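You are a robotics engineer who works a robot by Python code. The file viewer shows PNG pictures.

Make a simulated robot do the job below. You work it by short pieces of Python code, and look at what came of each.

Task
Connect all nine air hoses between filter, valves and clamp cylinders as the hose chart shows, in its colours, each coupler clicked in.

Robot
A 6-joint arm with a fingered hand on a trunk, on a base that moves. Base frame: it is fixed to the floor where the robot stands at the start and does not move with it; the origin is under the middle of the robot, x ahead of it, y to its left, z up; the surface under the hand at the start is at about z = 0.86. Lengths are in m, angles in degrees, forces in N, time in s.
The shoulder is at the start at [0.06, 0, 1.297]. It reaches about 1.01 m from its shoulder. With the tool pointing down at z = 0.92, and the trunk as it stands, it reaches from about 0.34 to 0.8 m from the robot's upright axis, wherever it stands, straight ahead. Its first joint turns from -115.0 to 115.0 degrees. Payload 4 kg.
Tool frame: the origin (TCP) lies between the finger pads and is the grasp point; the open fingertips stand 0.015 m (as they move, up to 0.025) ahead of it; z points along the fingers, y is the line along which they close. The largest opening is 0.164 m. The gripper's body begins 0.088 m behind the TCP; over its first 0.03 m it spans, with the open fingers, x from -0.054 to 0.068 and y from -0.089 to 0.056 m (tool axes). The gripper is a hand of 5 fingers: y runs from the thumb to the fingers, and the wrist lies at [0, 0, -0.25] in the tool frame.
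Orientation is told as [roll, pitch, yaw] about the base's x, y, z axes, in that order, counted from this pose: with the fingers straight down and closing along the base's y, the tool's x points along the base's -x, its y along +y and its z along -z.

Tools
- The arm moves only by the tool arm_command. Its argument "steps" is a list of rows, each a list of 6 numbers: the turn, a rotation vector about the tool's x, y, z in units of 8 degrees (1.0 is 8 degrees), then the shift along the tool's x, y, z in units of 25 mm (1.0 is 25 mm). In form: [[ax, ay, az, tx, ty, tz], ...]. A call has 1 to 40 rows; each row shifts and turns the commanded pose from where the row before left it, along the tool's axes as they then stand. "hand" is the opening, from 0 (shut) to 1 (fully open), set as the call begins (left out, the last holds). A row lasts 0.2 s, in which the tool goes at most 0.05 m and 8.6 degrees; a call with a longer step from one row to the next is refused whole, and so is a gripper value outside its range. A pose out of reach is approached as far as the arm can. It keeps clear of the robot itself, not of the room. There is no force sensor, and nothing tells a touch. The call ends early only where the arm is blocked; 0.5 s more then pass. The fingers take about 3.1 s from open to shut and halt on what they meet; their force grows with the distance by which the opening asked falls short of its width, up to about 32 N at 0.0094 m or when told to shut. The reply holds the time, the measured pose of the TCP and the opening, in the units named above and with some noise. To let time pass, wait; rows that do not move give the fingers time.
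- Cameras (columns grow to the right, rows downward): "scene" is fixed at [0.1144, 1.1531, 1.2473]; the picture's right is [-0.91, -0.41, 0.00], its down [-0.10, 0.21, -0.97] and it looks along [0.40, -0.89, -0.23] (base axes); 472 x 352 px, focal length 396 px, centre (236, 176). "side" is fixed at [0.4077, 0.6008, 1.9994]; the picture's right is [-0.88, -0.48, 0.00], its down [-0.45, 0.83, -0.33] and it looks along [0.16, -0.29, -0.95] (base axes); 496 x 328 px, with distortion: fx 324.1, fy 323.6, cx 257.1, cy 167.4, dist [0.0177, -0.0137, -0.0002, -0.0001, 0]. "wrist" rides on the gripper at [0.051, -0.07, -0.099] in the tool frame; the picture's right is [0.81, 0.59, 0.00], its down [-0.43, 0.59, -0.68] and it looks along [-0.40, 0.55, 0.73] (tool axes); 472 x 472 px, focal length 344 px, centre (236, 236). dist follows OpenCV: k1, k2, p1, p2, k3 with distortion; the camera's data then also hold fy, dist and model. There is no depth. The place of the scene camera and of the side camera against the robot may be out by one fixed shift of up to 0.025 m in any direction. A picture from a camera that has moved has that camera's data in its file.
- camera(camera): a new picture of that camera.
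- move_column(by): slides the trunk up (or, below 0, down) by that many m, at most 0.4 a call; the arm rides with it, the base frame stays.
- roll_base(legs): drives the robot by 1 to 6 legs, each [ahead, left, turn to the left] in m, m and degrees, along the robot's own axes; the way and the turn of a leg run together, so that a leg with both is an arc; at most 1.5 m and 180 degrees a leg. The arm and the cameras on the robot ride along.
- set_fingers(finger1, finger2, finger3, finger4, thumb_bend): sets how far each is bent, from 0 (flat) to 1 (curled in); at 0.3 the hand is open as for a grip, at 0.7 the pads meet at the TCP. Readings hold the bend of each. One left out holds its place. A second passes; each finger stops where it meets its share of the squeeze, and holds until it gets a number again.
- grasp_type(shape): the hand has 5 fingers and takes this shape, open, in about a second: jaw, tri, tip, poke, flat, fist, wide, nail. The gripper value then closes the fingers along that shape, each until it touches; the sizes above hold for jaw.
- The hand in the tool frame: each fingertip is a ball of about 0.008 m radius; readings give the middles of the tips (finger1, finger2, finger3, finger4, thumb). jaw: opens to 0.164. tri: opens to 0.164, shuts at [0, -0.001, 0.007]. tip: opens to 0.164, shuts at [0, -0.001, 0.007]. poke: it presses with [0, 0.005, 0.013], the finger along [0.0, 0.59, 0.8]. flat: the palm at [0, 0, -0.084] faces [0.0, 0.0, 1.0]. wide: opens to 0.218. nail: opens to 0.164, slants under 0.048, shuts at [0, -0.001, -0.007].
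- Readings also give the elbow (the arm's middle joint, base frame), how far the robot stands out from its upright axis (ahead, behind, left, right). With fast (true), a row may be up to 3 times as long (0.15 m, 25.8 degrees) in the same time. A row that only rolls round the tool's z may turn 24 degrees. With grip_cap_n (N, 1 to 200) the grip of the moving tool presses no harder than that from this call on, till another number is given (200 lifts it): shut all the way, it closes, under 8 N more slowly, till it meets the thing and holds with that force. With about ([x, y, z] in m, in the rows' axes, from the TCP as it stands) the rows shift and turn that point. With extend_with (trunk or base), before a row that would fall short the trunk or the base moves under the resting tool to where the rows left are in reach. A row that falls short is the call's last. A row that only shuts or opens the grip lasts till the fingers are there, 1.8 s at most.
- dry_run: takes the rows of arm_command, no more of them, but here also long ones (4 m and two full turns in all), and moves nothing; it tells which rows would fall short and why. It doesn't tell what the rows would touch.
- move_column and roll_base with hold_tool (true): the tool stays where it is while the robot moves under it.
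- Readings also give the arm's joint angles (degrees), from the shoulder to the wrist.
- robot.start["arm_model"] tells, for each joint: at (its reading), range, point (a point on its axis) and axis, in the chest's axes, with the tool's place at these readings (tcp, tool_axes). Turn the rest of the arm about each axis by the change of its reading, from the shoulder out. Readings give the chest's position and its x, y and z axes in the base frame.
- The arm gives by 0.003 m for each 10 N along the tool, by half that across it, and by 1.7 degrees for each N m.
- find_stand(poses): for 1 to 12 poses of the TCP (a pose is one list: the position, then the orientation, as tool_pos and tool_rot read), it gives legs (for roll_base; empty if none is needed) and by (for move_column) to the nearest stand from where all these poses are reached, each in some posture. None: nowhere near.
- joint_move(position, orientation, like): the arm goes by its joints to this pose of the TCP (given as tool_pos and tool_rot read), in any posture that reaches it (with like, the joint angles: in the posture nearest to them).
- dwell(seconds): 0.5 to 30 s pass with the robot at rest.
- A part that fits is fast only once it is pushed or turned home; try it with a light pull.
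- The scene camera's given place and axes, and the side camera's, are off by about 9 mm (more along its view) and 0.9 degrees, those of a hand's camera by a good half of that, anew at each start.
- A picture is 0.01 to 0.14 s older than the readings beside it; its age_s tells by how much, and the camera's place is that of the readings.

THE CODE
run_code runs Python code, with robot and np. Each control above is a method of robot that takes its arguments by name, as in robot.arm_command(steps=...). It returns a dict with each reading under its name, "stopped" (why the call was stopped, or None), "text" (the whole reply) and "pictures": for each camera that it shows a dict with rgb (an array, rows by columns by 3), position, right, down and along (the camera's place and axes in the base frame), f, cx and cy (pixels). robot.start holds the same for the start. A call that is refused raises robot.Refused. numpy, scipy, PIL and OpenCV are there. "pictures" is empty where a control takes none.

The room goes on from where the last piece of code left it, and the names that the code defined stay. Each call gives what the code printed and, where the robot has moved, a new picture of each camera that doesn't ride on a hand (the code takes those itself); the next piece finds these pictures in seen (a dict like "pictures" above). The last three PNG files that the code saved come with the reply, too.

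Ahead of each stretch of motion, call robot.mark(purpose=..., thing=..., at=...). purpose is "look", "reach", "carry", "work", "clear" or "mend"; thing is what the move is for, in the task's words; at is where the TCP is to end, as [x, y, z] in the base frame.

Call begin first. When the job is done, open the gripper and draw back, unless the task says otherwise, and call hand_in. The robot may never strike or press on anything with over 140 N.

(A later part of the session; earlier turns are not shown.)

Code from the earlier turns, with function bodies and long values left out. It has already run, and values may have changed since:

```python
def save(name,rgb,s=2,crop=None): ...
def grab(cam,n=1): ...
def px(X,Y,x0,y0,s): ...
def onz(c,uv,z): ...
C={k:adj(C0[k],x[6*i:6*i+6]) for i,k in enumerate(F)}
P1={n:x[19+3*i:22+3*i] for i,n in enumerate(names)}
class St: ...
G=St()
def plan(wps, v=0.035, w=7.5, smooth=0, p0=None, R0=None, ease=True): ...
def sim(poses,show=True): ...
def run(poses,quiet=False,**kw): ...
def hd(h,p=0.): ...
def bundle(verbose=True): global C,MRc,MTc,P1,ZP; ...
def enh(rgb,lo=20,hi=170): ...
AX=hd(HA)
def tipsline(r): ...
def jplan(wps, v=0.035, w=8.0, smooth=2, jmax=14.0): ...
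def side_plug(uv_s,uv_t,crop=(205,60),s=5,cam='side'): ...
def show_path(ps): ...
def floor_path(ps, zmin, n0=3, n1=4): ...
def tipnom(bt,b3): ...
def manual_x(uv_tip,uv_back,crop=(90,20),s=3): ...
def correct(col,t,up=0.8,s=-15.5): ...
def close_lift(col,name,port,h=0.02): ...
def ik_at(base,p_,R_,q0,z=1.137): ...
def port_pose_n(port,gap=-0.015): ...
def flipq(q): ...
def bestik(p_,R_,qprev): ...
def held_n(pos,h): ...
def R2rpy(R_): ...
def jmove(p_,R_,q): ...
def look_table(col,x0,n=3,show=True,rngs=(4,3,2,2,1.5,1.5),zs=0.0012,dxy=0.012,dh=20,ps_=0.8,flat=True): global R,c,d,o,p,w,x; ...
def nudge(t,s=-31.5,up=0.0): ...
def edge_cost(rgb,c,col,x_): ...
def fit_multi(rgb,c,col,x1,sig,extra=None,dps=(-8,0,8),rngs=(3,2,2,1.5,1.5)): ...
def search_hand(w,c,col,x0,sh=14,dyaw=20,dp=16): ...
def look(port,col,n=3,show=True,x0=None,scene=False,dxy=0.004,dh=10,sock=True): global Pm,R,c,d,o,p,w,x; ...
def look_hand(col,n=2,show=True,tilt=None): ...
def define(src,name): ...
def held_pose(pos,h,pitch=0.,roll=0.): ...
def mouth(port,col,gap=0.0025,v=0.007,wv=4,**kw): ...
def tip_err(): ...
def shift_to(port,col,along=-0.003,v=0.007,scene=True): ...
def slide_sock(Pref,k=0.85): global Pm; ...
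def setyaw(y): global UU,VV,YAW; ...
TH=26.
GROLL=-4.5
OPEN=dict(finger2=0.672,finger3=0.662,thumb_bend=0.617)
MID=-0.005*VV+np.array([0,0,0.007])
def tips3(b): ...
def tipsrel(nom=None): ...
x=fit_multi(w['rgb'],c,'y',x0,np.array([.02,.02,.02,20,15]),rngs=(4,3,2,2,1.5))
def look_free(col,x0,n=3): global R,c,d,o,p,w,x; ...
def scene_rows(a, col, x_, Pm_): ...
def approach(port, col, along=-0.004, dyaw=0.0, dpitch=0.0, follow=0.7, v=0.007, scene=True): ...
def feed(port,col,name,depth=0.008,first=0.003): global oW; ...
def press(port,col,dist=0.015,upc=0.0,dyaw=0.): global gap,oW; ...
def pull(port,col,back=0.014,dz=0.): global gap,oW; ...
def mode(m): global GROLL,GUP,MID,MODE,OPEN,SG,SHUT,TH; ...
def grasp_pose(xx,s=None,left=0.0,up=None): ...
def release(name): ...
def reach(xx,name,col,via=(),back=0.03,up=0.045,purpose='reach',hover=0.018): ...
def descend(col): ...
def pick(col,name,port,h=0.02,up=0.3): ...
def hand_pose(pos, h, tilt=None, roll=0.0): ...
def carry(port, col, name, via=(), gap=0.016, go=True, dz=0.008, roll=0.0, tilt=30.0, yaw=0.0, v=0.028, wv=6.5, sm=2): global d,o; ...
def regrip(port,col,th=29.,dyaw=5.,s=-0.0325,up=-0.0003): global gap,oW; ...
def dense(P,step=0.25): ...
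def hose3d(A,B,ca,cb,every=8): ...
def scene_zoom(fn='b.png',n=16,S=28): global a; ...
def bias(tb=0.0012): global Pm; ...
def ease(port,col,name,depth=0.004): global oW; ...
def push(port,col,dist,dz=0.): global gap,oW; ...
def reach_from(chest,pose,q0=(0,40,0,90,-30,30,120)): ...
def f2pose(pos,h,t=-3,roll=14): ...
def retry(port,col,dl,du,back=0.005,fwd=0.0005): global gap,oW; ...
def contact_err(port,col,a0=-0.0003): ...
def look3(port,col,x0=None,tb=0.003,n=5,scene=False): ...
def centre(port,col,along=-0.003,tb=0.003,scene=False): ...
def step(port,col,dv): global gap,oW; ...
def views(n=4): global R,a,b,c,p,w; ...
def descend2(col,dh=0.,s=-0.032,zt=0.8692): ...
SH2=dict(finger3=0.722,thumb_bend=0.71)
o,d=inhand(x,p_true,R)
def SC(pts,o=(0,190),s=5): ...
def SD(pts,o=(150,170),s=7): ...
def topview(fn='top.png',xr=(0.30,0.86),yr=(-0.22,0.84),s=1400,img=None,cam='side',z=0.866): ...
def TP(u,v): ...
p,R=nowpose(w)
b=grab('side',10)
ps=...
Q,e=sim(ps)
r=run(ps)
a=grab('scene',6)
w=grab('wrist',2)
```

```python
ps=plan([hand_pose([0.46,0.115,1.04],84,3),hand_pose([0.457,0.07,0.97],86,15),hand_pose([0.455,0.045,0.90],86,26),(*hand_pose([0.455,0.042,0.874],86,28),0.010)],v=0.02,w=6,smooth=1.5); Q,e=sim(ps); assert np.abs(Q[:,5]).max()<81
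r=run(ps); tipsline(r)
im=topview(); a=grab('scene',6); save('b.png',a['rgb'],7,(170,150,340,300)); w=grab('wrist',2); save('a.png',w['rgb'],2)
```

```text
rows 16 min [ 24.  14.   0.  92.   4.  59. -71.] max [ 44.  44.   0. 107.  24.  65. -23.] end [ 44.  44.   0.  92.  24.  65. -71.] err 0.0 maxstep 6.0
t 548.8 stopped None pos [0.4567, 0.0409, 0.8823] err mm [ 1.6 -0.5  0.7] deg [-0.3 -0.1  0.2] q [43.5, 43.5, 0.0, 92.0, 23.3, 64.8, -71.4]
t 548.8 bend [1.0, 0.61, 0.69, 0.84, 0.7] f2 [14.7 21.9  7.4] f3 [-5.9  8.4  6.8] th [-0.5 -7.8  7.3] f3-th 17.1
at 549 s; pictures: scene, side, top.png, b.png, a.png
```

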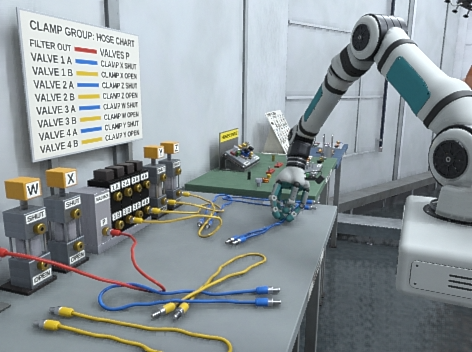

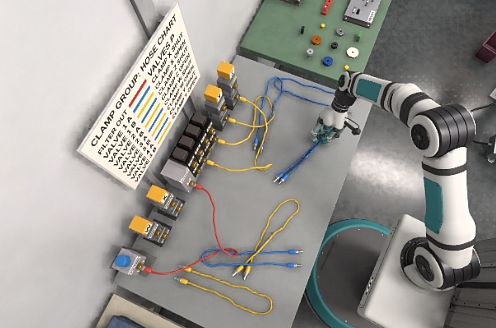

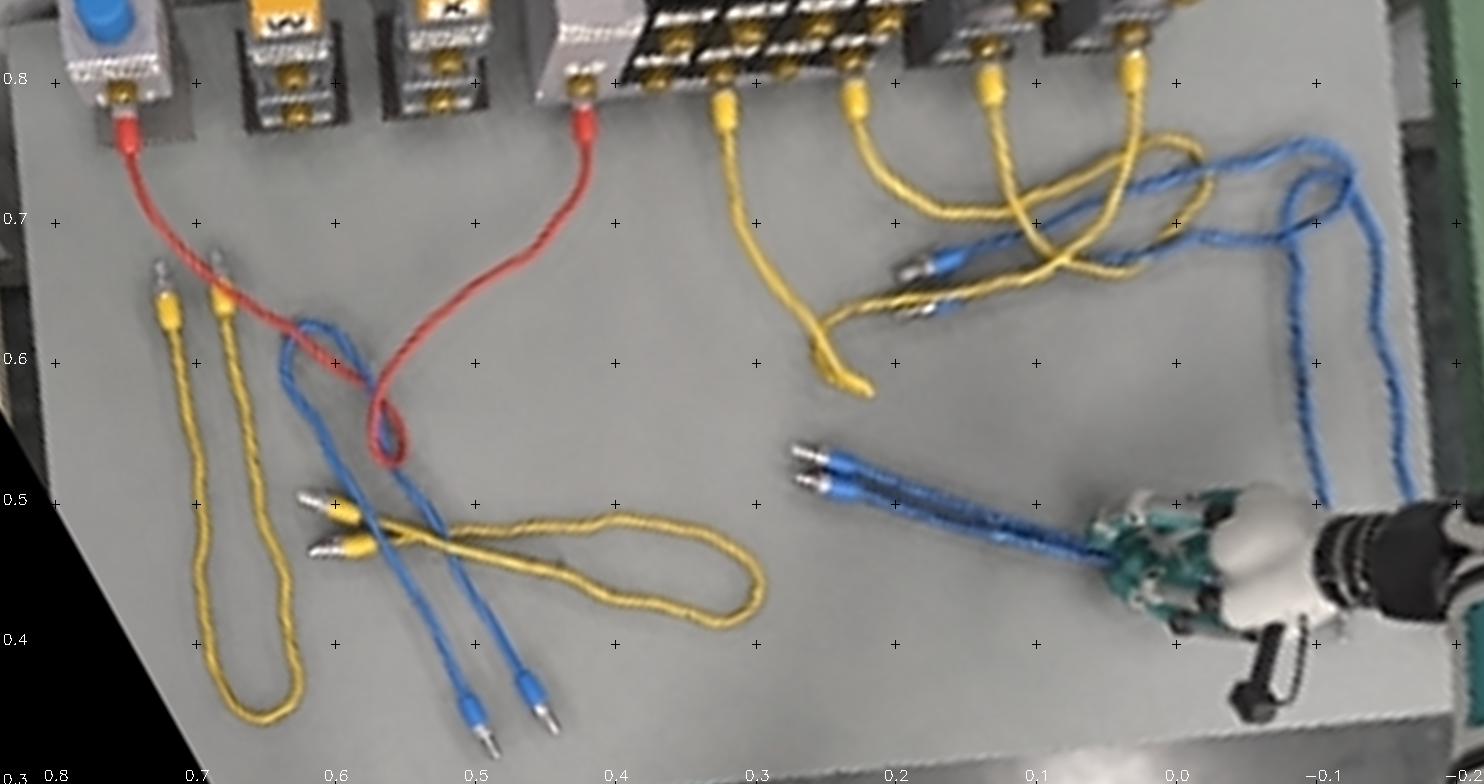

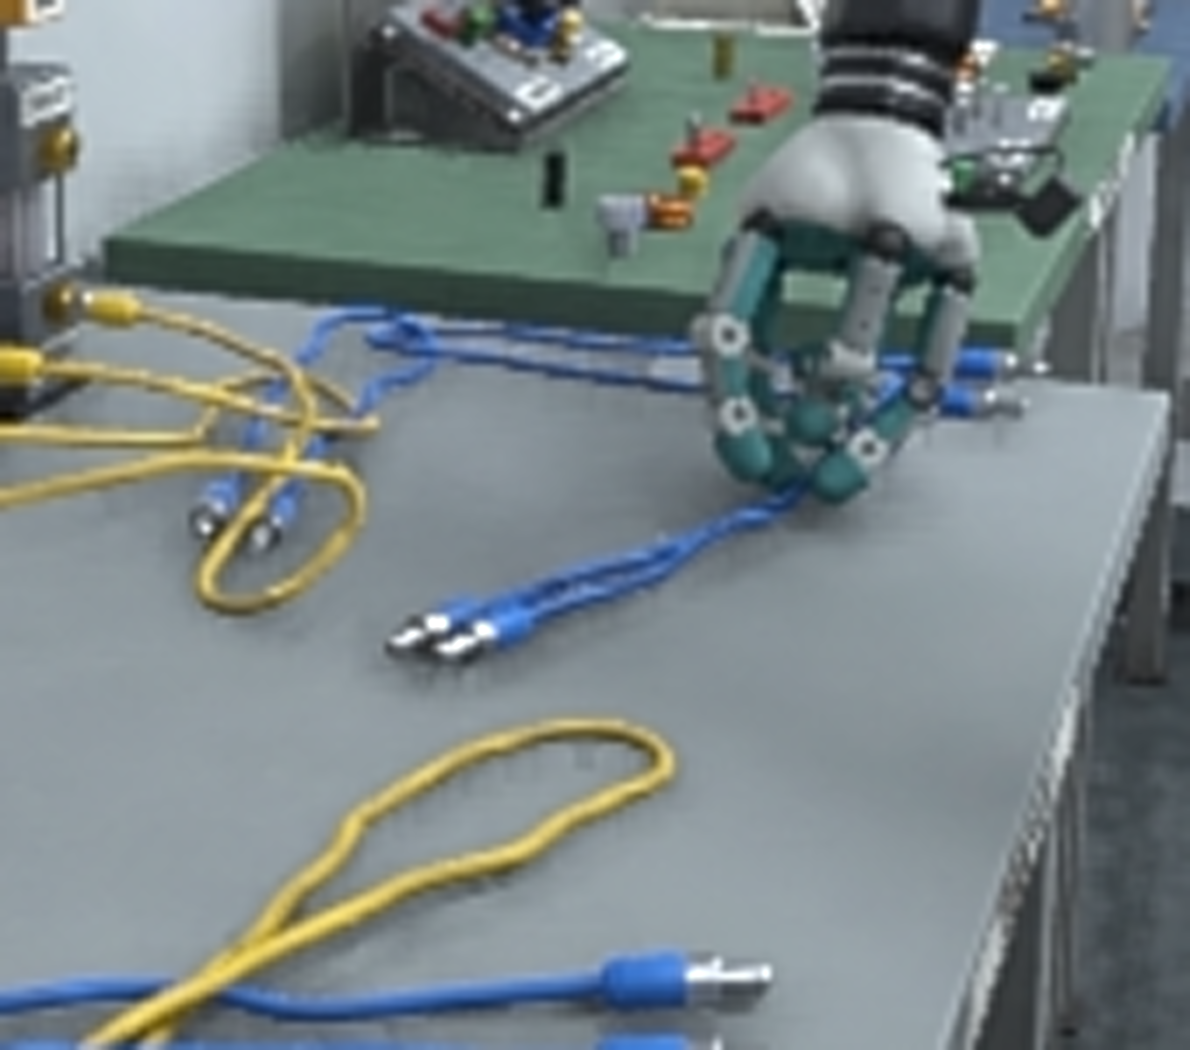

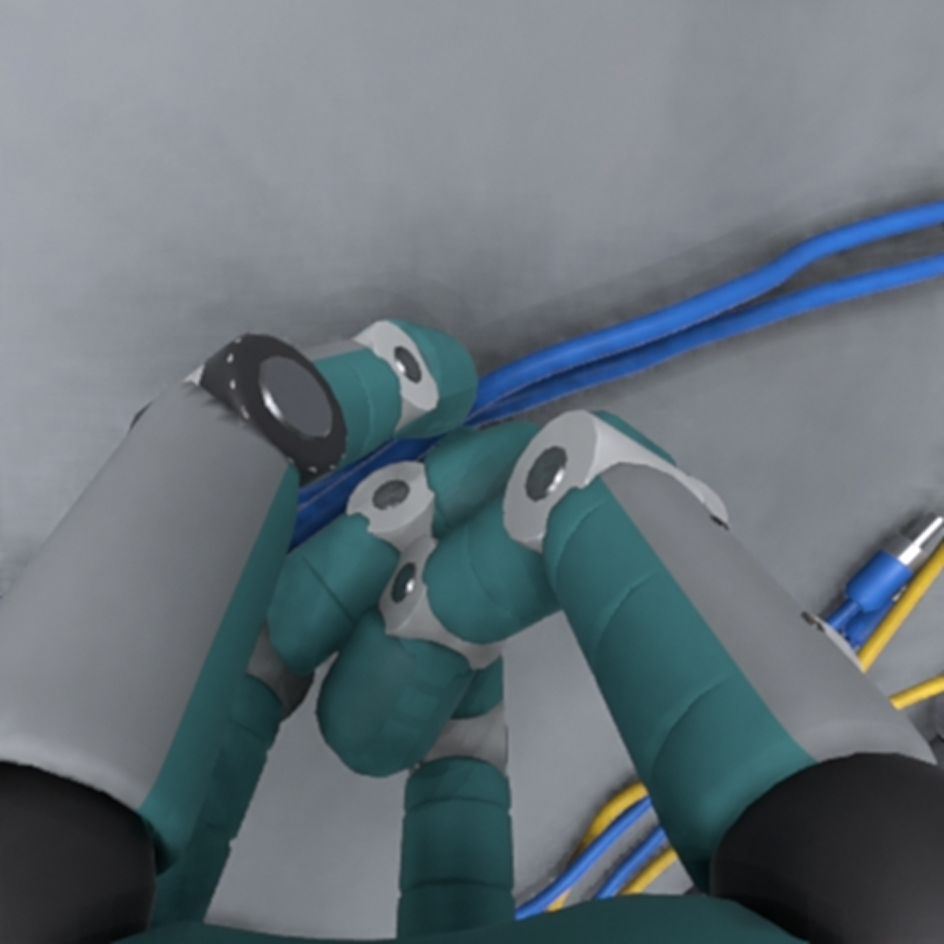

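```python
robot.mark(purpose='clear',thing='freed blue hose',at=[float(v) for v in G.p+[0,0,0.06]])
r=robot.set_fingers(finger3=OPEN['finger3'],thumb_bend=OPEN['thumb_bend']); G.last=r; tipsline(r)
a=grab('scene',8); save('b.png',a['rgb'],6,(0,220,240,352)); b=grab('side',8); save('c.png',b['rgb'],8,(140,210,290,328)); w=grab('wrist',2); save('a.png',w['rgb'],2)
```

```text
t 550.6 bend [1.0, 0.61, 0.66, 0.84, 0.66] f2 [14.7 21.9  7.4] f3 [-9.2 12.3  6.5] th [  0.5 -15.5   7.3] f3-th 29.5
at 551 s; pictures: scene, side, b.png, c.png, a.png
```

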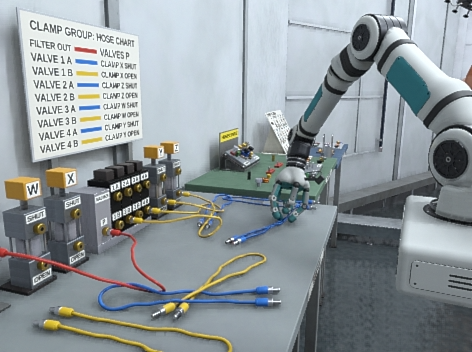

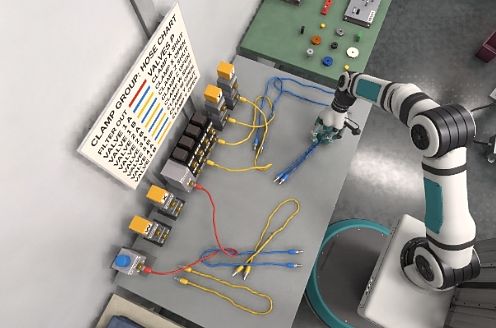

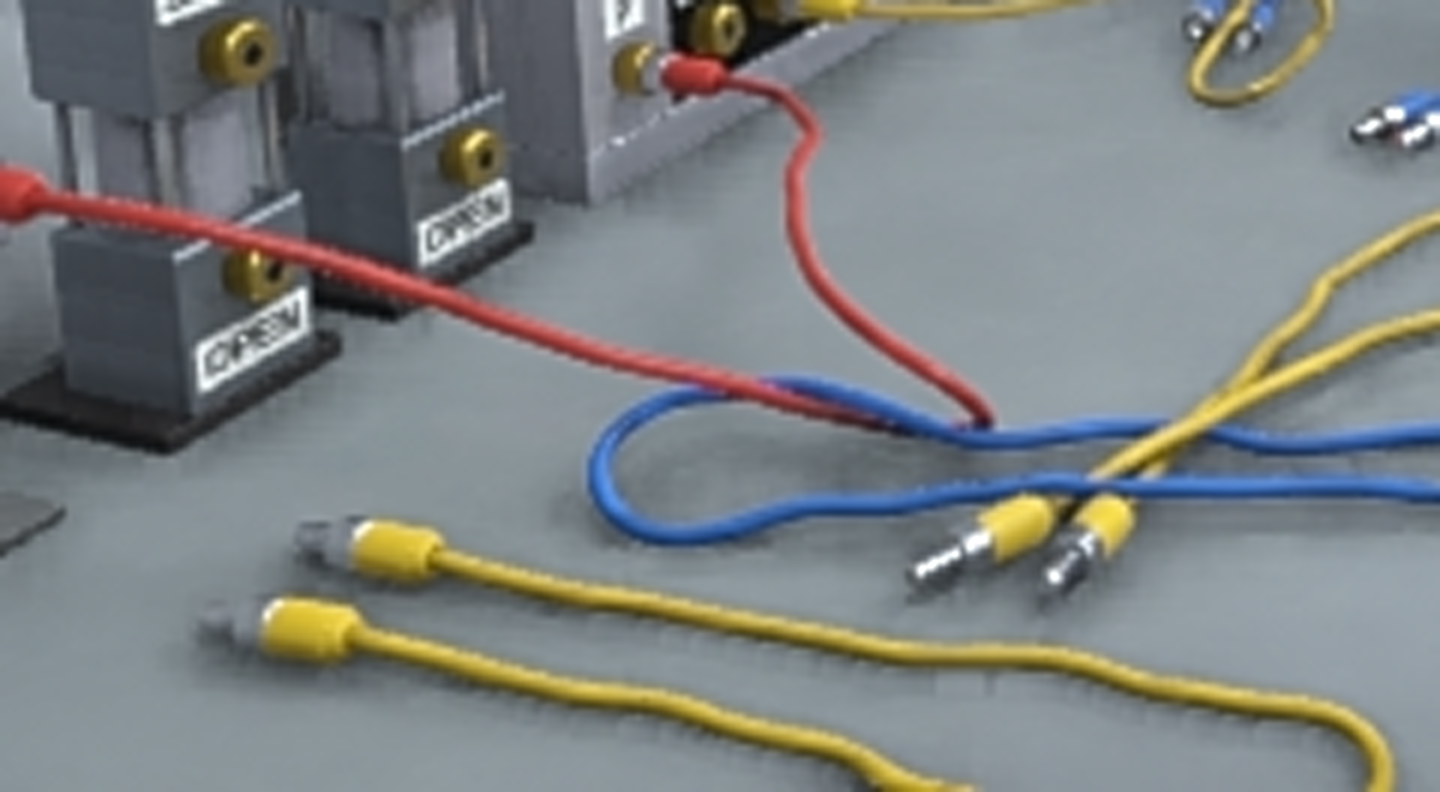

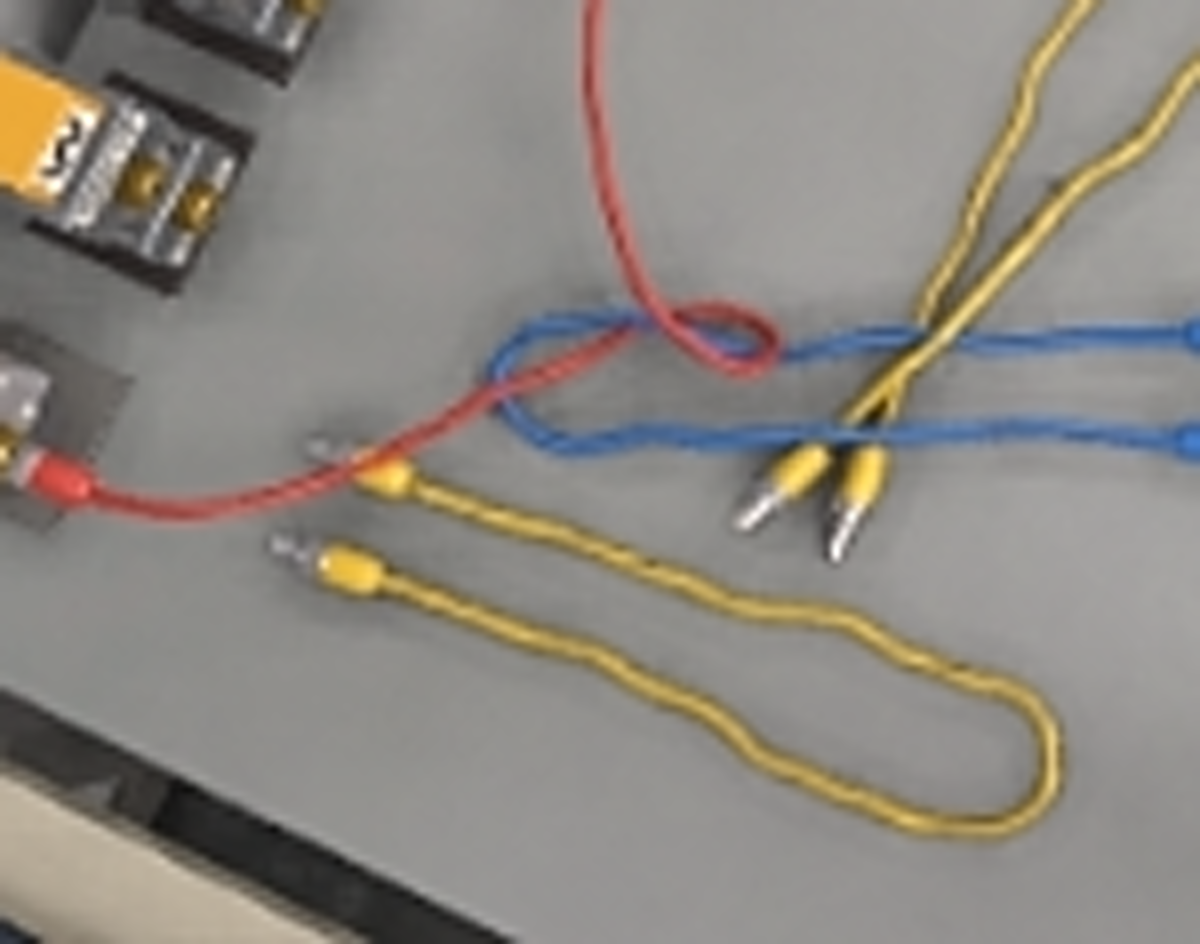

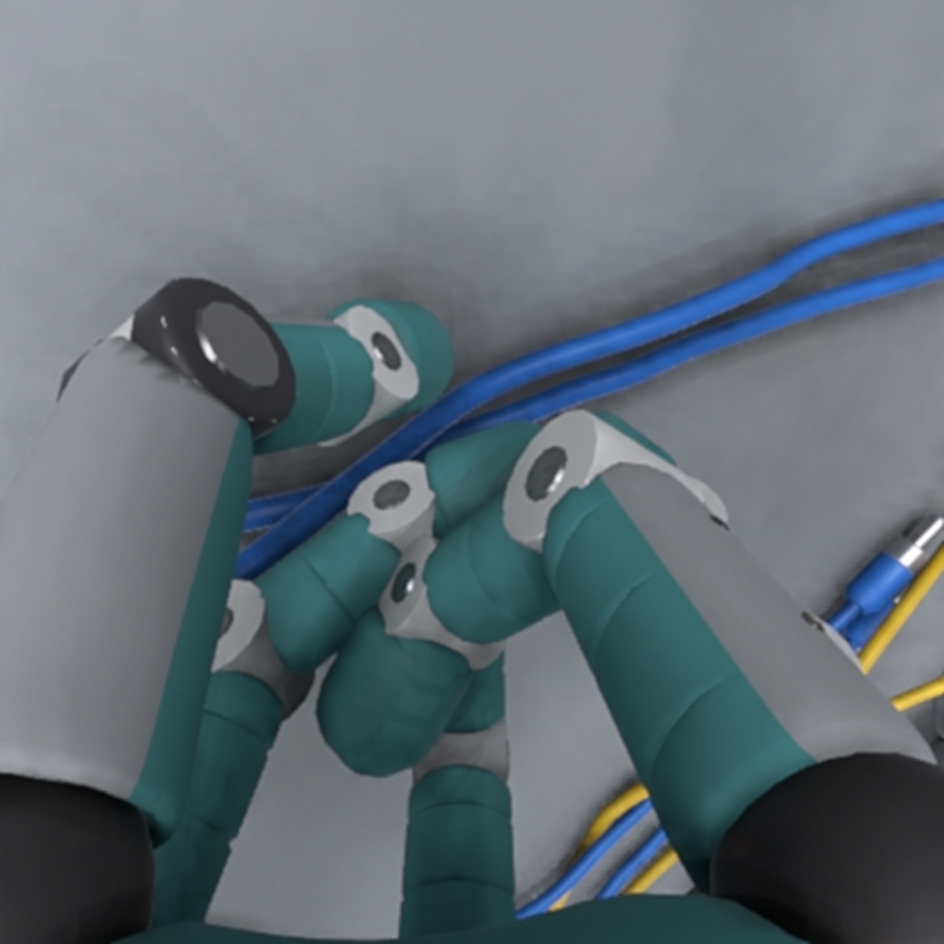

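```python
xx=side_plug((385,477),(308,445),crop=(140,210),s=8)
xs=np.array([onz(C['scene'],px(400,548,0,220,6),ZP),onz(C['scene'],px(297,540,0,220,6),ZP)]); print(xs.round(4))
xx[3]=10.
pg,Rg=grasp_pose(xx); h_=hd(xx[3])
wps=[(G.p+[0,0,0.03],G.R,0.014,'L'),(G.p+[0,0.02,0.09],G.R,0.025,'L'),(pg-h_*0.085+[0,0,0.075],Rg),(pg-h_*0.05+[0,0,0.019],Rg,0.018,'L'),(pg-h_*0.004+[0,0,0.016],Rg,0.011,'L')]
ps=floor_path(jplan(wps),0.97,n1=9); Q,e=sim(ps); show_path(ps)
```

```text
plug [0.6565 0.6835 0.8685 8.0317 0.    ] L 0.036
[[0.649  0.681  0.8685]
 [0.6792 0.6909 0.8685]]
rows 33 qmin [-38.  28.  91. -37.  21. -71.] qmax [ 43.  43. 107.  24.  70. 131.]  zmin 0.885 zmax 0.965
rows 33 min [-38.  26.   0.  91. -37.  21. -71.] max [ 43.  43.   0. 106.  24.  71. 131.] end [-35.  43.   0.  91. -30.  23. 123.] err 0.0 maxstep 13.1
[[4.5500e-01 4.1000e-02 8.8500e-01 8.6000e+01]
 [4.5500e-01 4.9000e-02 9.4300e-01 8.5999e+01]
 [4.7700e-01 9.6000e-02 9.7000e-01 7.6144e+01]
 [5.2400e-01 1.7800e-01 9.7000e-01 5.9792e+01]
 [5.6500e-01 2.7400e-01 9.7000e-01 4.4972e+01]
 [5.8800e-01 3.7600e-01 9.7000e-01 3.3407e+01]
 [5.9100e-01 4.8000e-01 9.7000e-01 2.5019e+01]
 [5.7200e-01 5.8300e-01 9.6800e-01 1.7218e+01]
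 [5.4900e-01 6.6200e-01 9.4500e-01 1.0184e+01]
 [5.7700e-01 6.6900e-01 9.0000e-01 1.0000e+01]
 [6.1100e-01 6.7500e-01 8.9400e-01 9.9980e+00]]
at 551 s; pictures: none, as the robot has not moved
```

```python
xx[:2]=[0.655,0.682]; pg,Rg=grasp_pose(xx)
wps=[(G.p+[0,0,0.03],G.R,0.014,'L'),(G.p+[0,0.02,0.11],G.R,0.028,'L'),(pg-h_*0.095+[0,-0.01,0.10],Rg),(pg-h_*0.055+[0,0,0.019],Rg,0.02,'L'),(pg-h_*0.004+[0,0,0.016],Rg,0.011,'L')]
ps=floor_path(jplan(wps),1.0,n1=10); Q,e=sim(ps); assert e<0.1
robot.mark(purpose='reach',thing='yellow hose coupler for valve 1B',at=[float(v) for v in pg])
r=run(ps); tipsline(r); look_table('y',xx)
save('b.png',w['rgb'],2); a=grab('scene',6); save('c.png',a['rgb'],6,(0,200,240,352))
```

```text
rows 35 qmin [-38.  24.  92. -38.  20. -71.] qmax [ 43.  43. 109.  24.  72. 132.]  zmin 0.885 zmax 0.984
rows 35 min [-38.  21.   0.  92. -38.  20. -71.] max [ 43.  43.   0. 109.  24.  74. 132.] end [-35.  43.   0.  92. -31.  23. 123.] err 0.0 maxstep 12.7
t 558.6 stopped None pos [0.6222, 0.6775, 0.8926] err mm [ 1.7  1.7 -0.8] deg [-0.3 -0.2 -0.1] q [-34.4, 42.3, 0.0, 92.3, -31.3, 22.4, 123.2]
t 558.6 bend [1.0, 0.61, 0.66, 0.84, 0.66] f2 [13.7 21.6  5.9] f3 [-9.2 12.3  6.5] th [  0.7 -15.9   5.9] f3-th 29.9
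off [ 1.1  1.4 -0.5] fit [0.6591 0.6868 0.8685] [8.8 0.5] {'s': (28, -0.05), 'f': (15, 0.23), 'h': (8, 0.02), 'c': (14, -0.01), 'n': (20, 0.14), 'e': (10, -0.36), 't': (7, 0.14)} sd [0.19 0.15 0.3  0.2  0.33]
a.png crop (90, 20, 400, 300) s 3
at 559 s; pictures: scene, side, a.png, b.png, c.png
```

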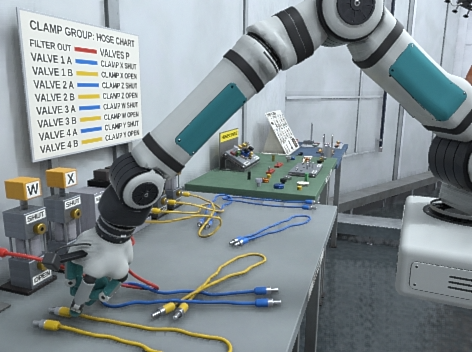

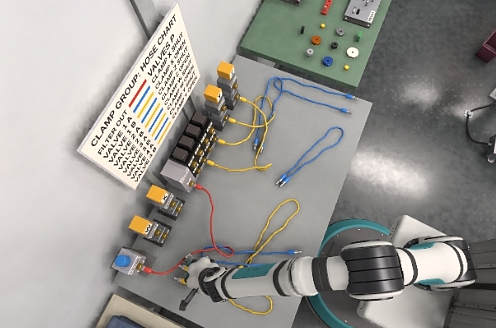

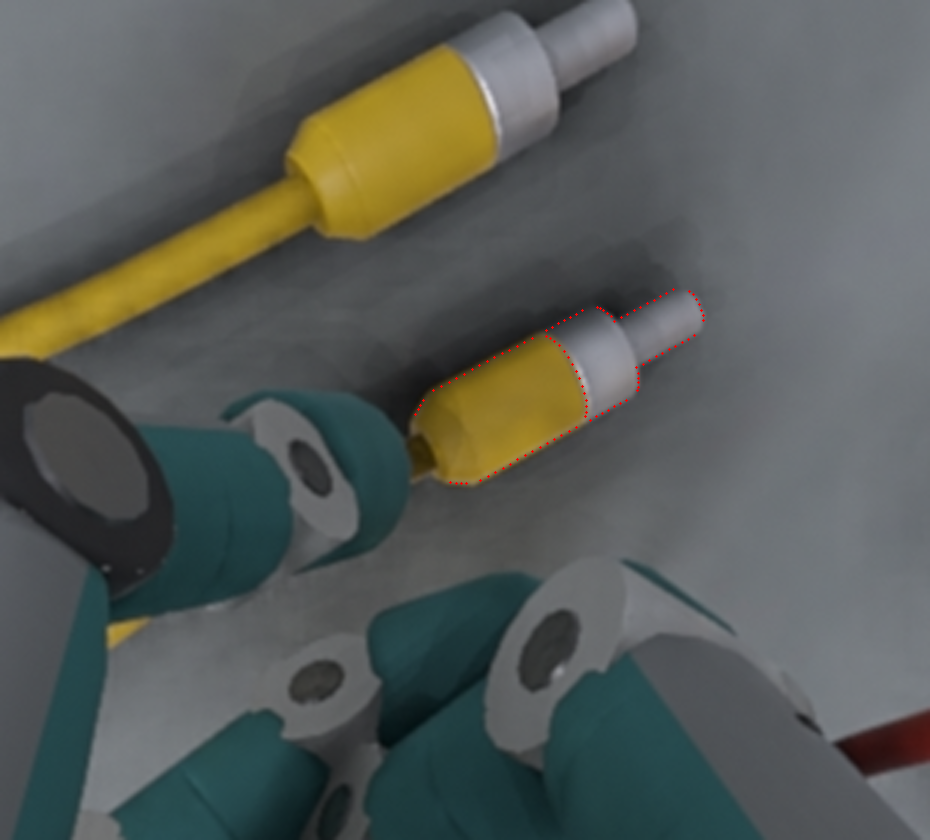

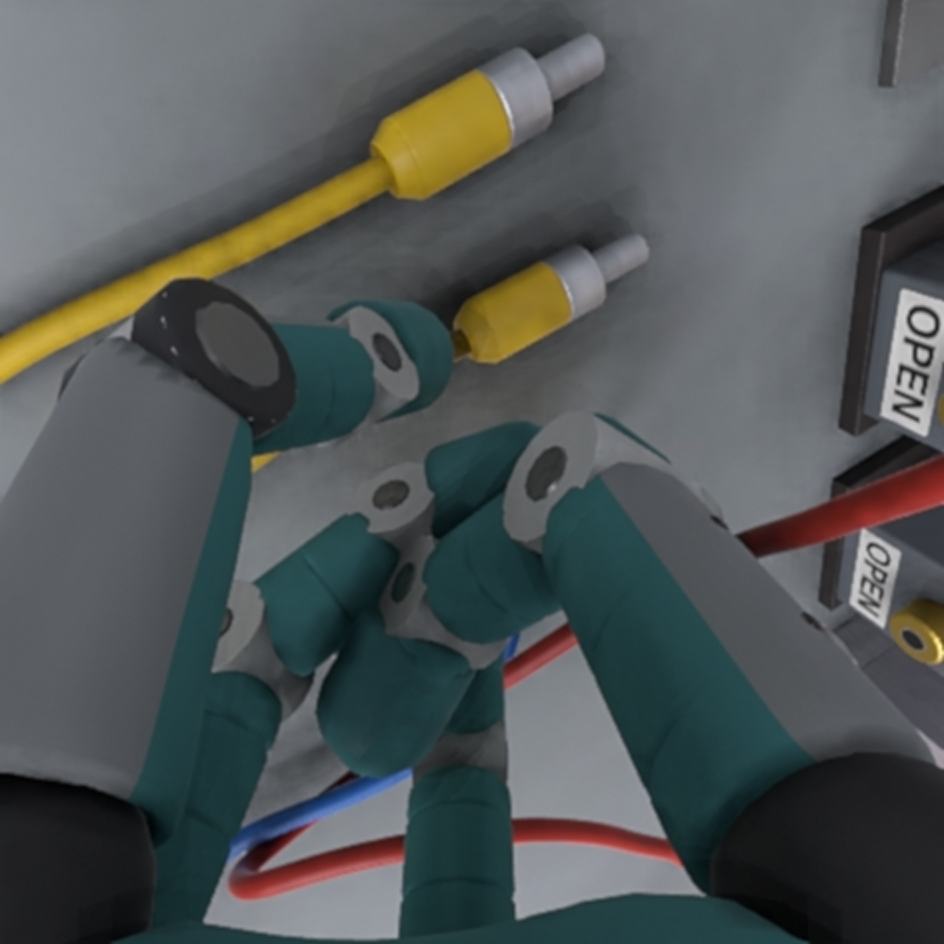

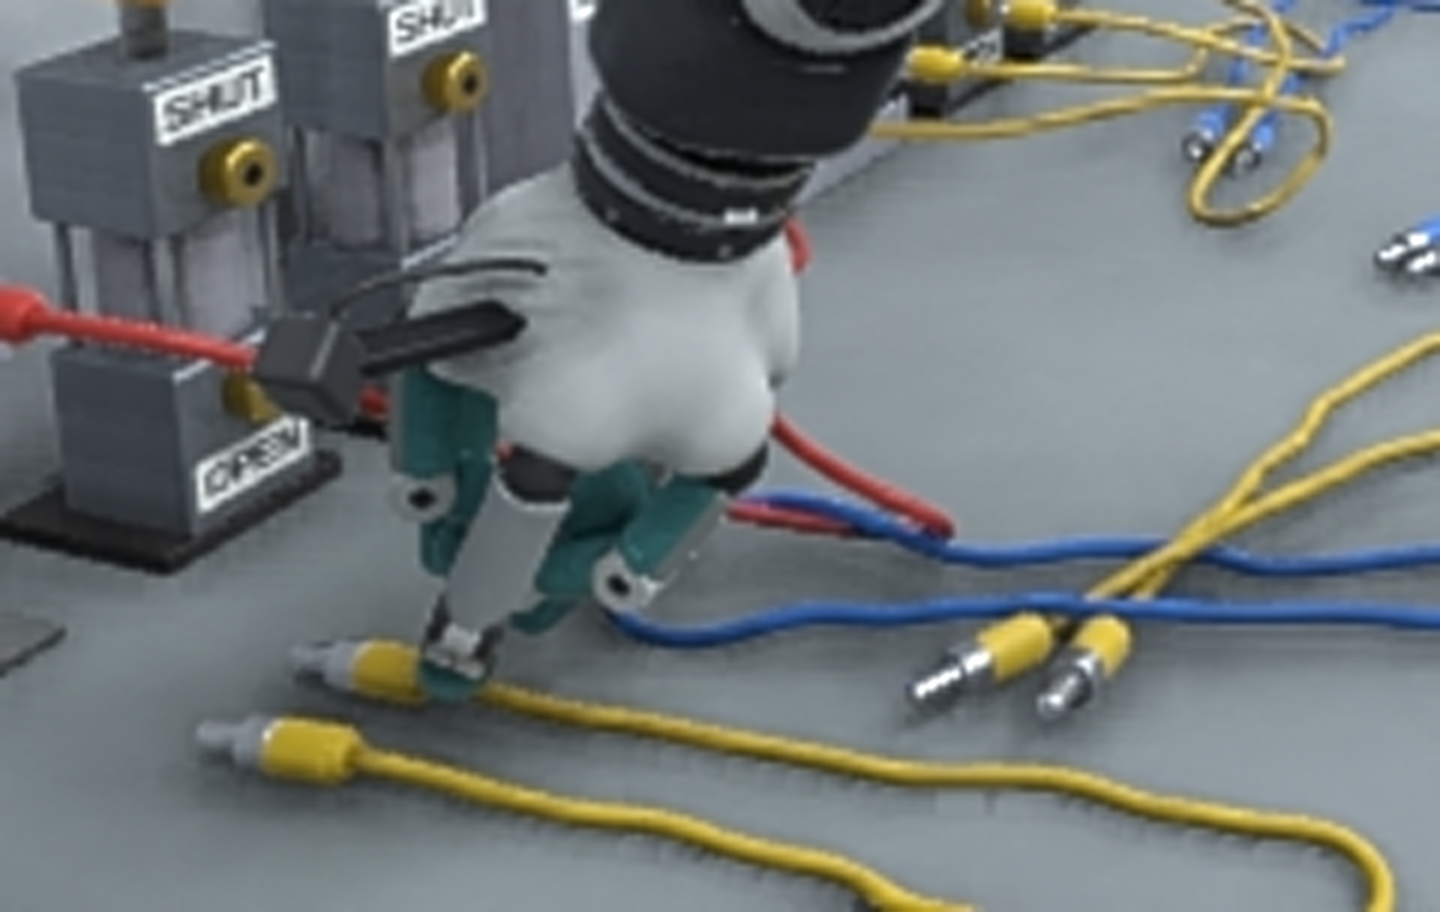

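```python
t=descend2('y')
```

```text
t 560.1 stopped None pos [0.6275, 0.681, 0.878] err mm [1.7 0.8 0.6] deg [-0.1 -0.  -0.1] q [-34.5, 45.0, 0.0, 90.0, -32.2, 22.6, 125.5]
off [1.7 0.9 0.7] fit [0.6587 0.6867 0.8697] [ 8.7 -0.1] {'s': (28, -0.06), 'f': (15, 0.23), 'h': (8, 0.04), 'c': (14, -0.1), 'n': (18, 0.01), 'e': (10, -0.33), 't': (7, 0.07)} sd [0.16 0.15 0.25 0.21 0.28]
a.png crop (90, 20, 400, 300) s 3
f3 [-33.  -15.5  -0.3] th [-32.4  13.3   0.1] z 0.8705
at 560 s; pictures: scene, side, a.png, b.png
```

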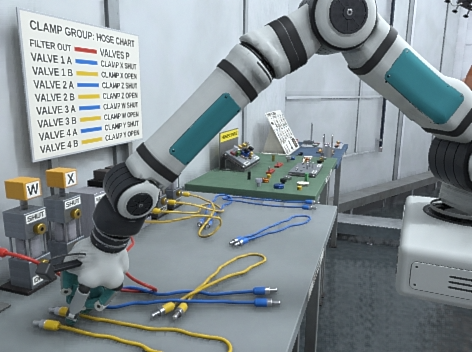

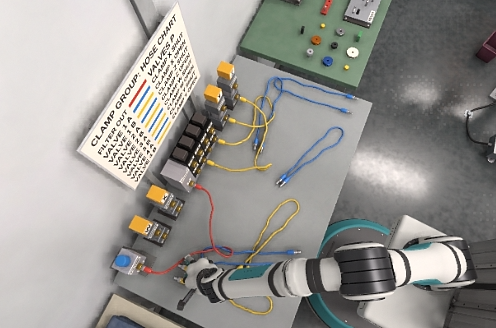

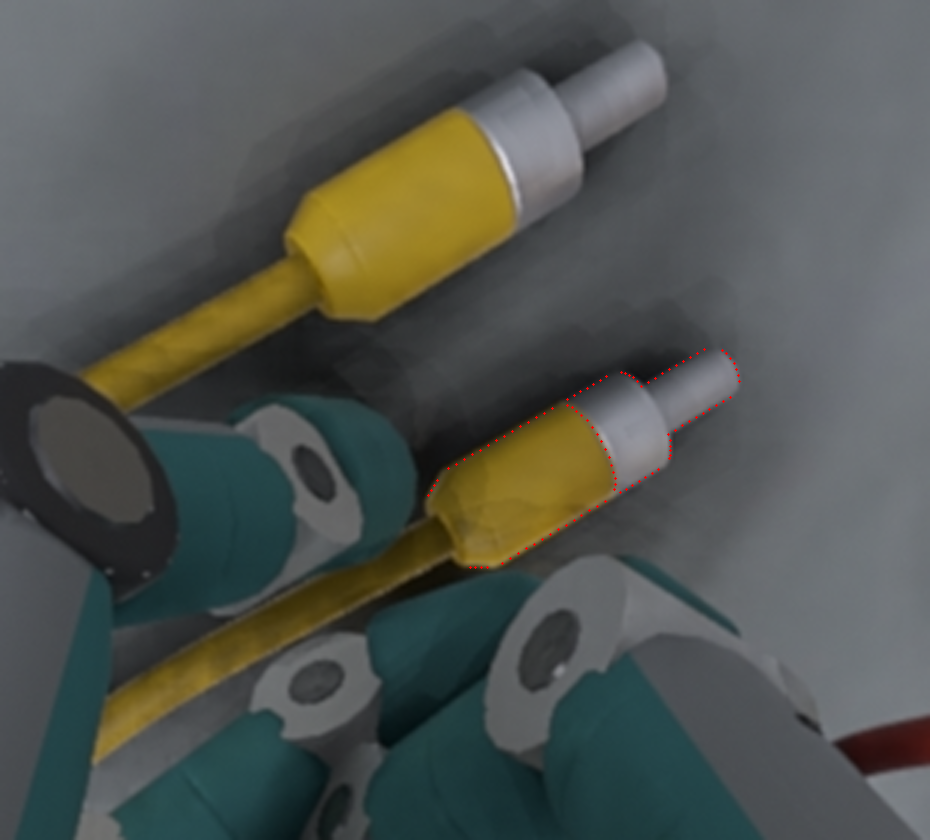

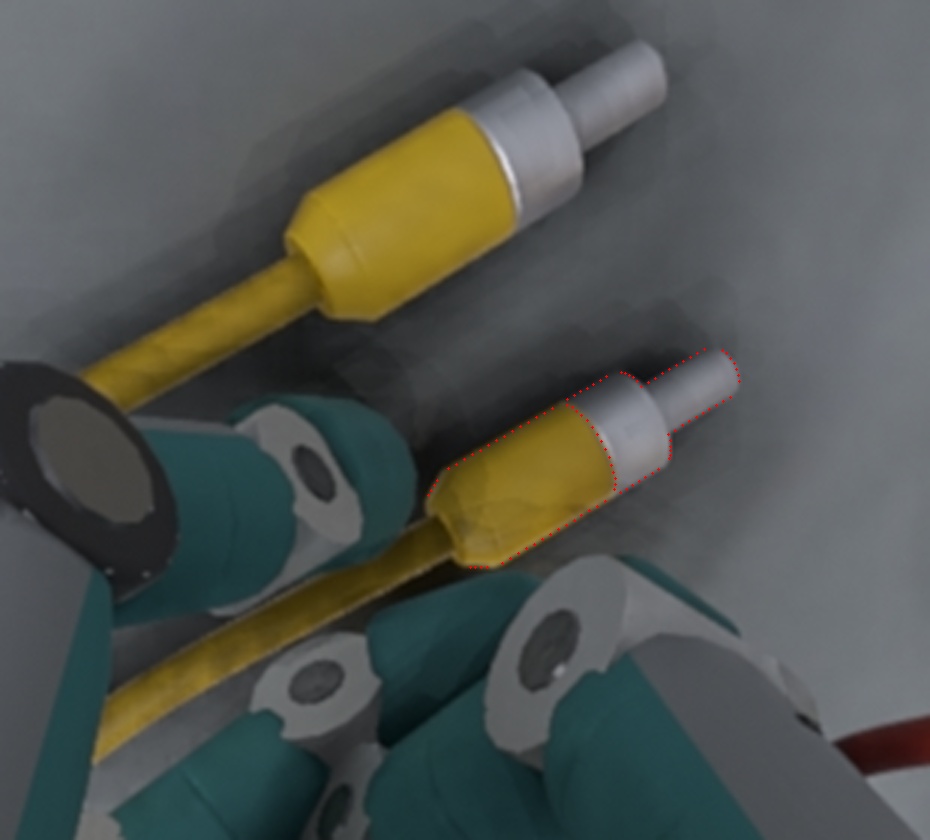

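```python
r=run(plan([(G.p+[0,0,-0.0009]+np.cross([0,0,1.],hd(x[3]))*0.0006,G.R)],v=0.004))
r=robot.set_fingers(**SH2); G.last=r; tipsline(r)
robot.mark(purpose='carry',thing='yellow hose coupler to valve 1B',at=[float(v) for v in P1['B1']-AX*0.04])
r=run(plan([(G.p+[0,0,0.012],G.R,0.008),(G.p+[0,0,0.022]-hd(x[3])*0.012,G.R,0.010)],smooth=0.7)); tipsline(r)
look_hand('y',tilt=TH+3)
```

```text
t 560.8 stopped None pos [0.6273, 0.6808, 0.8777] err mm [ 1.6 -0.   1.2] deg [-0.2 -0.1 -0. ] q [-34.6, 45.1, 0.0, 89.9, -32.4, 22.7, 125.7]
t 561.8 bend [1.0, 0.61, 0.68, 0.84, 0.72] f2 [14.5 21.2  6.1] f3 [-6.   9.7  6.7] th [ 0.1 -6.8  5.9] f3-th 17.6
t 563.0 stopped None pos [0.6163, 0.6785, 0.8981] err mm [ 2.4 -0.5 -0.4] deg [-0.1 -0.  -0.1] q [-35.0, 41.5, 0.0, 92.8, -31.5, 23.4, 125.1]
t 563.0 bend [1.0, 0.61, 0.68, 0.84, 0.7] f2 [13.8 21.5  5.7] f3 [-6.6  8.3  7.1] th [-0.4 -6.3  5.1] f3-th 16.0
costs [(26.1, np.float64(-2.4)), (26.1, np.float64(-2.4)), (26.2, np.float64(-2.4)), (26.2, np.float64(-2.4)), (26.2, np.float64(-2.4))] fit [0.6499 0.6823 0.8862] [ 9.3 -2.4] {'s': (28, 0.02), 'f': (15, 0.15), 'h': (6, -0.03), 'c': (13, -0.17), 'n': (20, 0.04), 'e': (10, -0.21), 't': (7, 0.09)} sd [0.2  0.18 0.3  0.23 0.3 ]
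inhand [22.7  9.5 26.8] tilt 30.3 yaw 0.6
f2 s -14.9 left -14.1 up 15.8 (21.2); f3 s -34.4 left -7.6 up 2.7 (8.1); th s -34.1 left 8.2 up 5.2 (9.7);
at 563 s; pictures: scene, side, a.png
```

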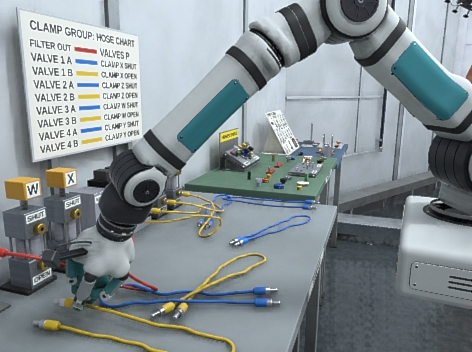

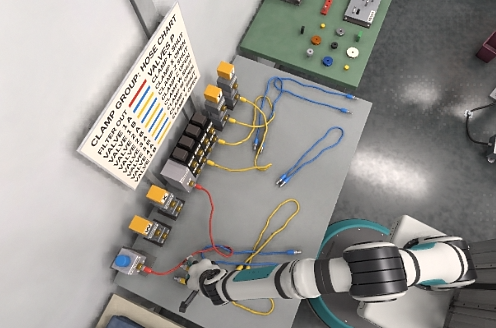

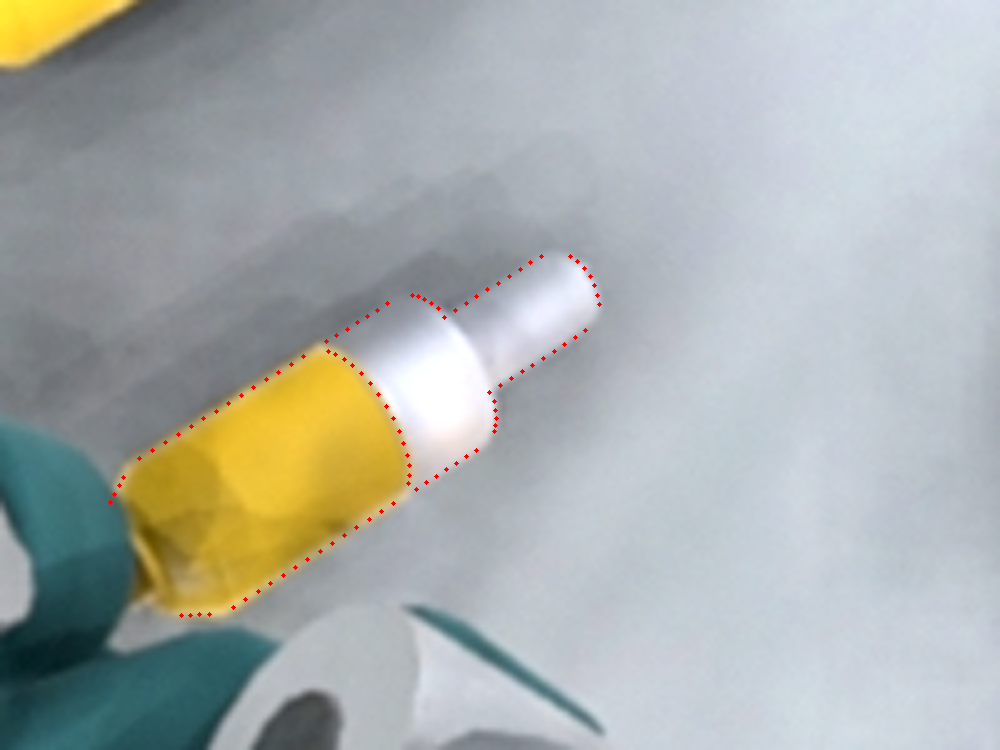

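```python
save('a.png',enh(w['rgb'],5,170),6,(130,130,330,290))
a=grab('scene',16); save('b.png',a['rgb'],20,(45,275,115,325))
```

```text
at 563 s; pictures: a.png, b.png
```

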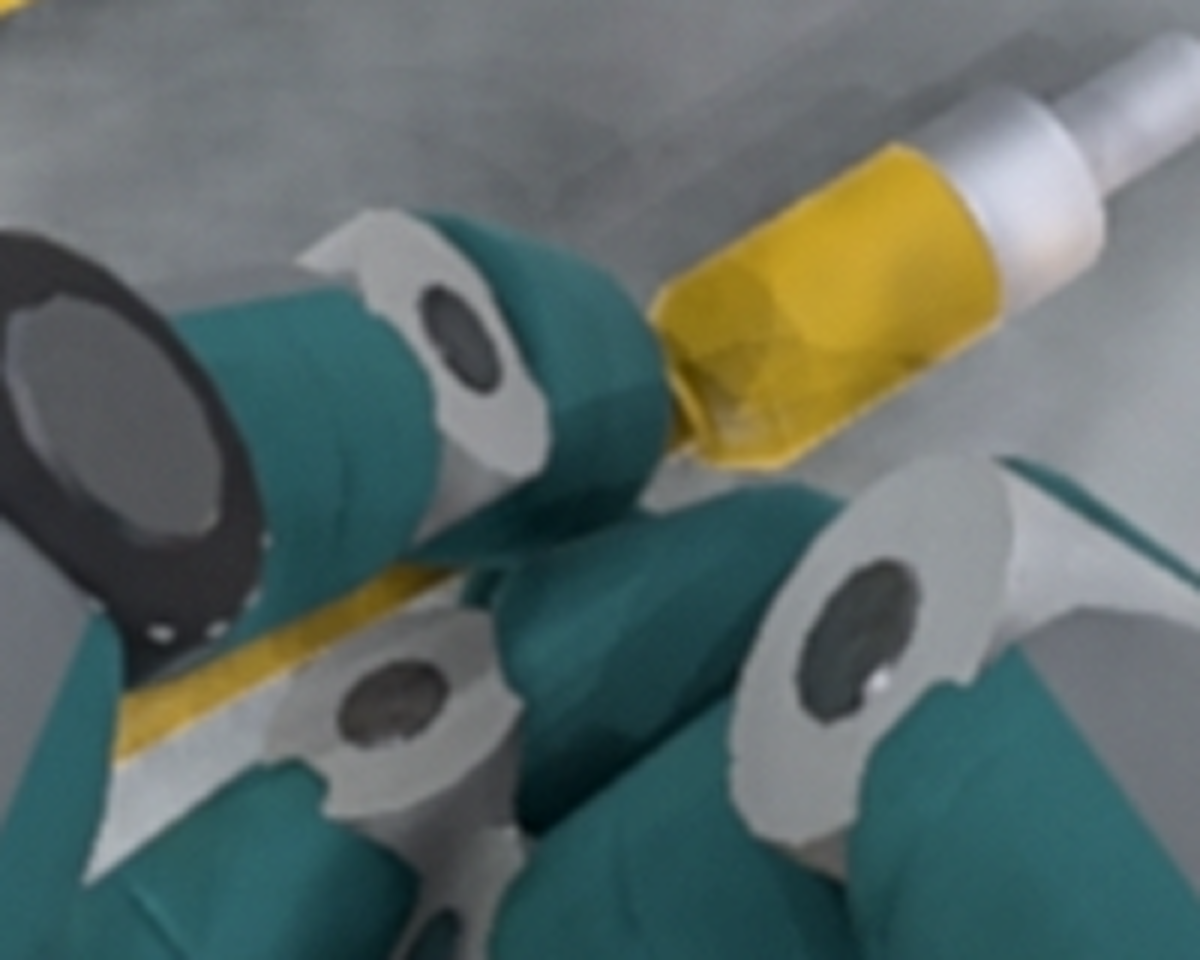

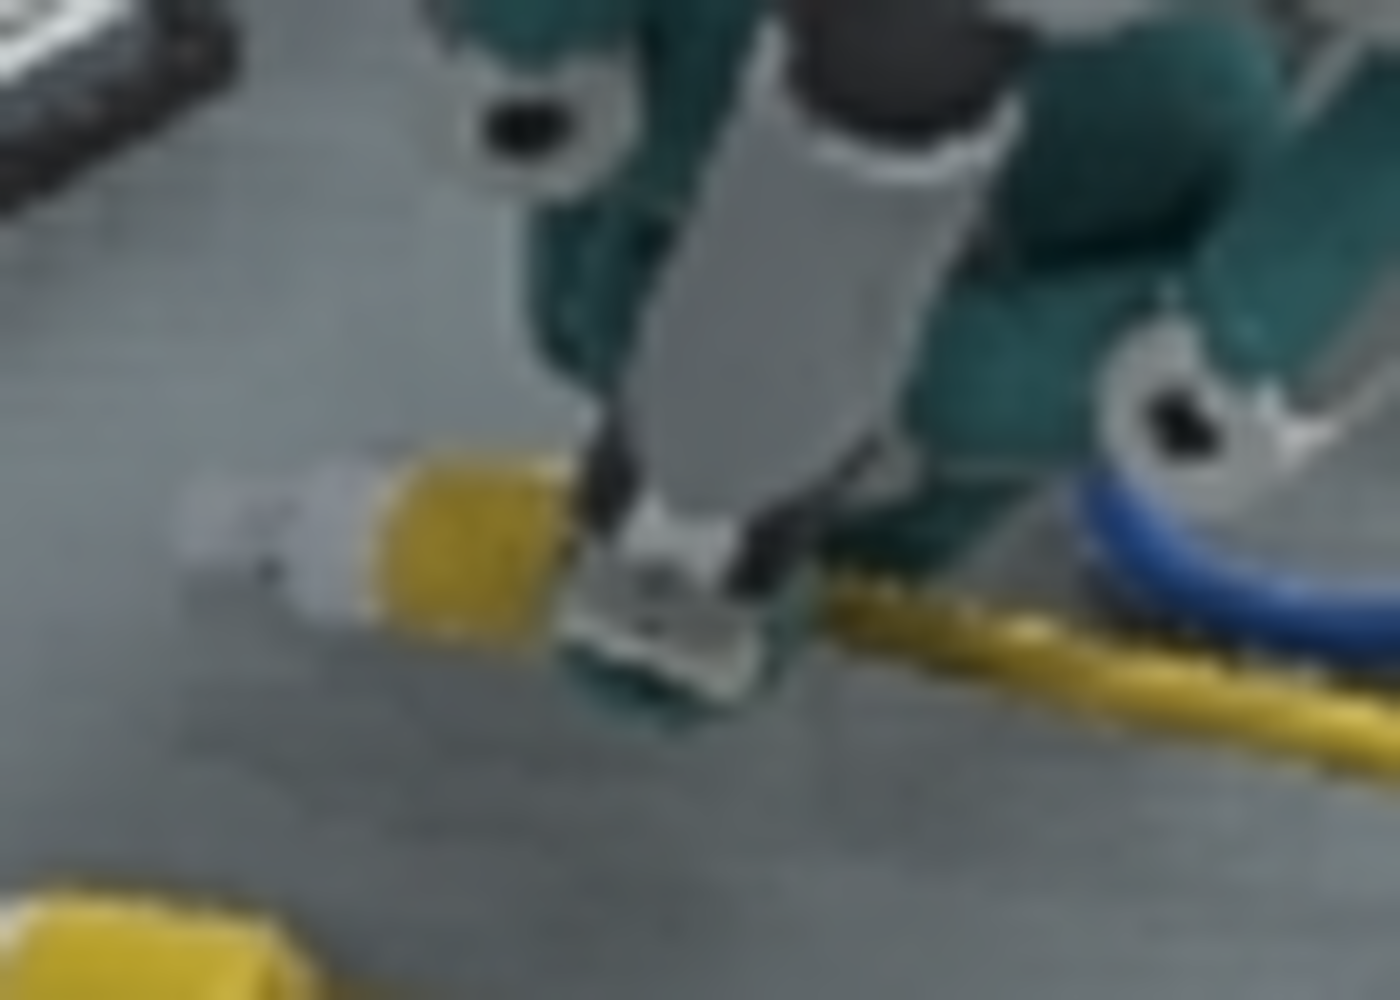

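```python
robot.mark(purpose='mend',thing='yellow hose coupler, weak pinch',at=[float(v) for v in G.p+[0,0,-0.021]])
oW=(p+R@o+[0,0,-0.018],hd(x[3]))
r=run(plan([(G.p+[0,0,-0.0185],G.R)],v=0.007,smooth=0.7))
r=robot.set_fingers(finger3=0.668,thumb_bend=0.672); G.last=r; tipsline(r)
x0=np.r_[x[:2],ZP,x[3],0]; look_table('y',x0,dxy=0.005,dh=6,zs=0.0015); print(tipsrel().round(1),(p+R@MID).round(4), GROLL)
```

```text
t 564.1 stopped None pos [0.6161, 0.6789, 0.8794] err mm [ 2.2 -0.1 -0.6] deg [-0.2  0.  -0. ] q [-35.0, 43.5, 0.0, 92.5, -33.8, 22.0, 127.5]
t 565.1 bend [1.0, 0.61, 0.66, 0.84, 0.69] f2 [15.1 21.2  5.5] f3 [-10.2  12.7   5.4] th [ -0.1 -11.6   4.9] f3-th 26.3
off [ 2.1  0.4 -0.2] fit [0.6489 0.6865 0.8689] [12.  -0.3] {'s': (28, -0.04), 'f': (15, 0.24), 'h': (6, 0.2), 'c': (14, -0.12), 'n': (19, 0.07), 'e': (10, -0.35), 't': (7, 0.12)} sd [0.19 0.16 0.28 0.22 0.3 ]
a.png crop (90, 20, 400, 300) s 3
[[-13.6 -16.8  15.7]
 [-37.1 -15.1   3.2]
 [-34.   11.    4.7]] [0.6165 0.6797 0.8721] 0.0
at 565 s; pictures: scene, side, a.png
```

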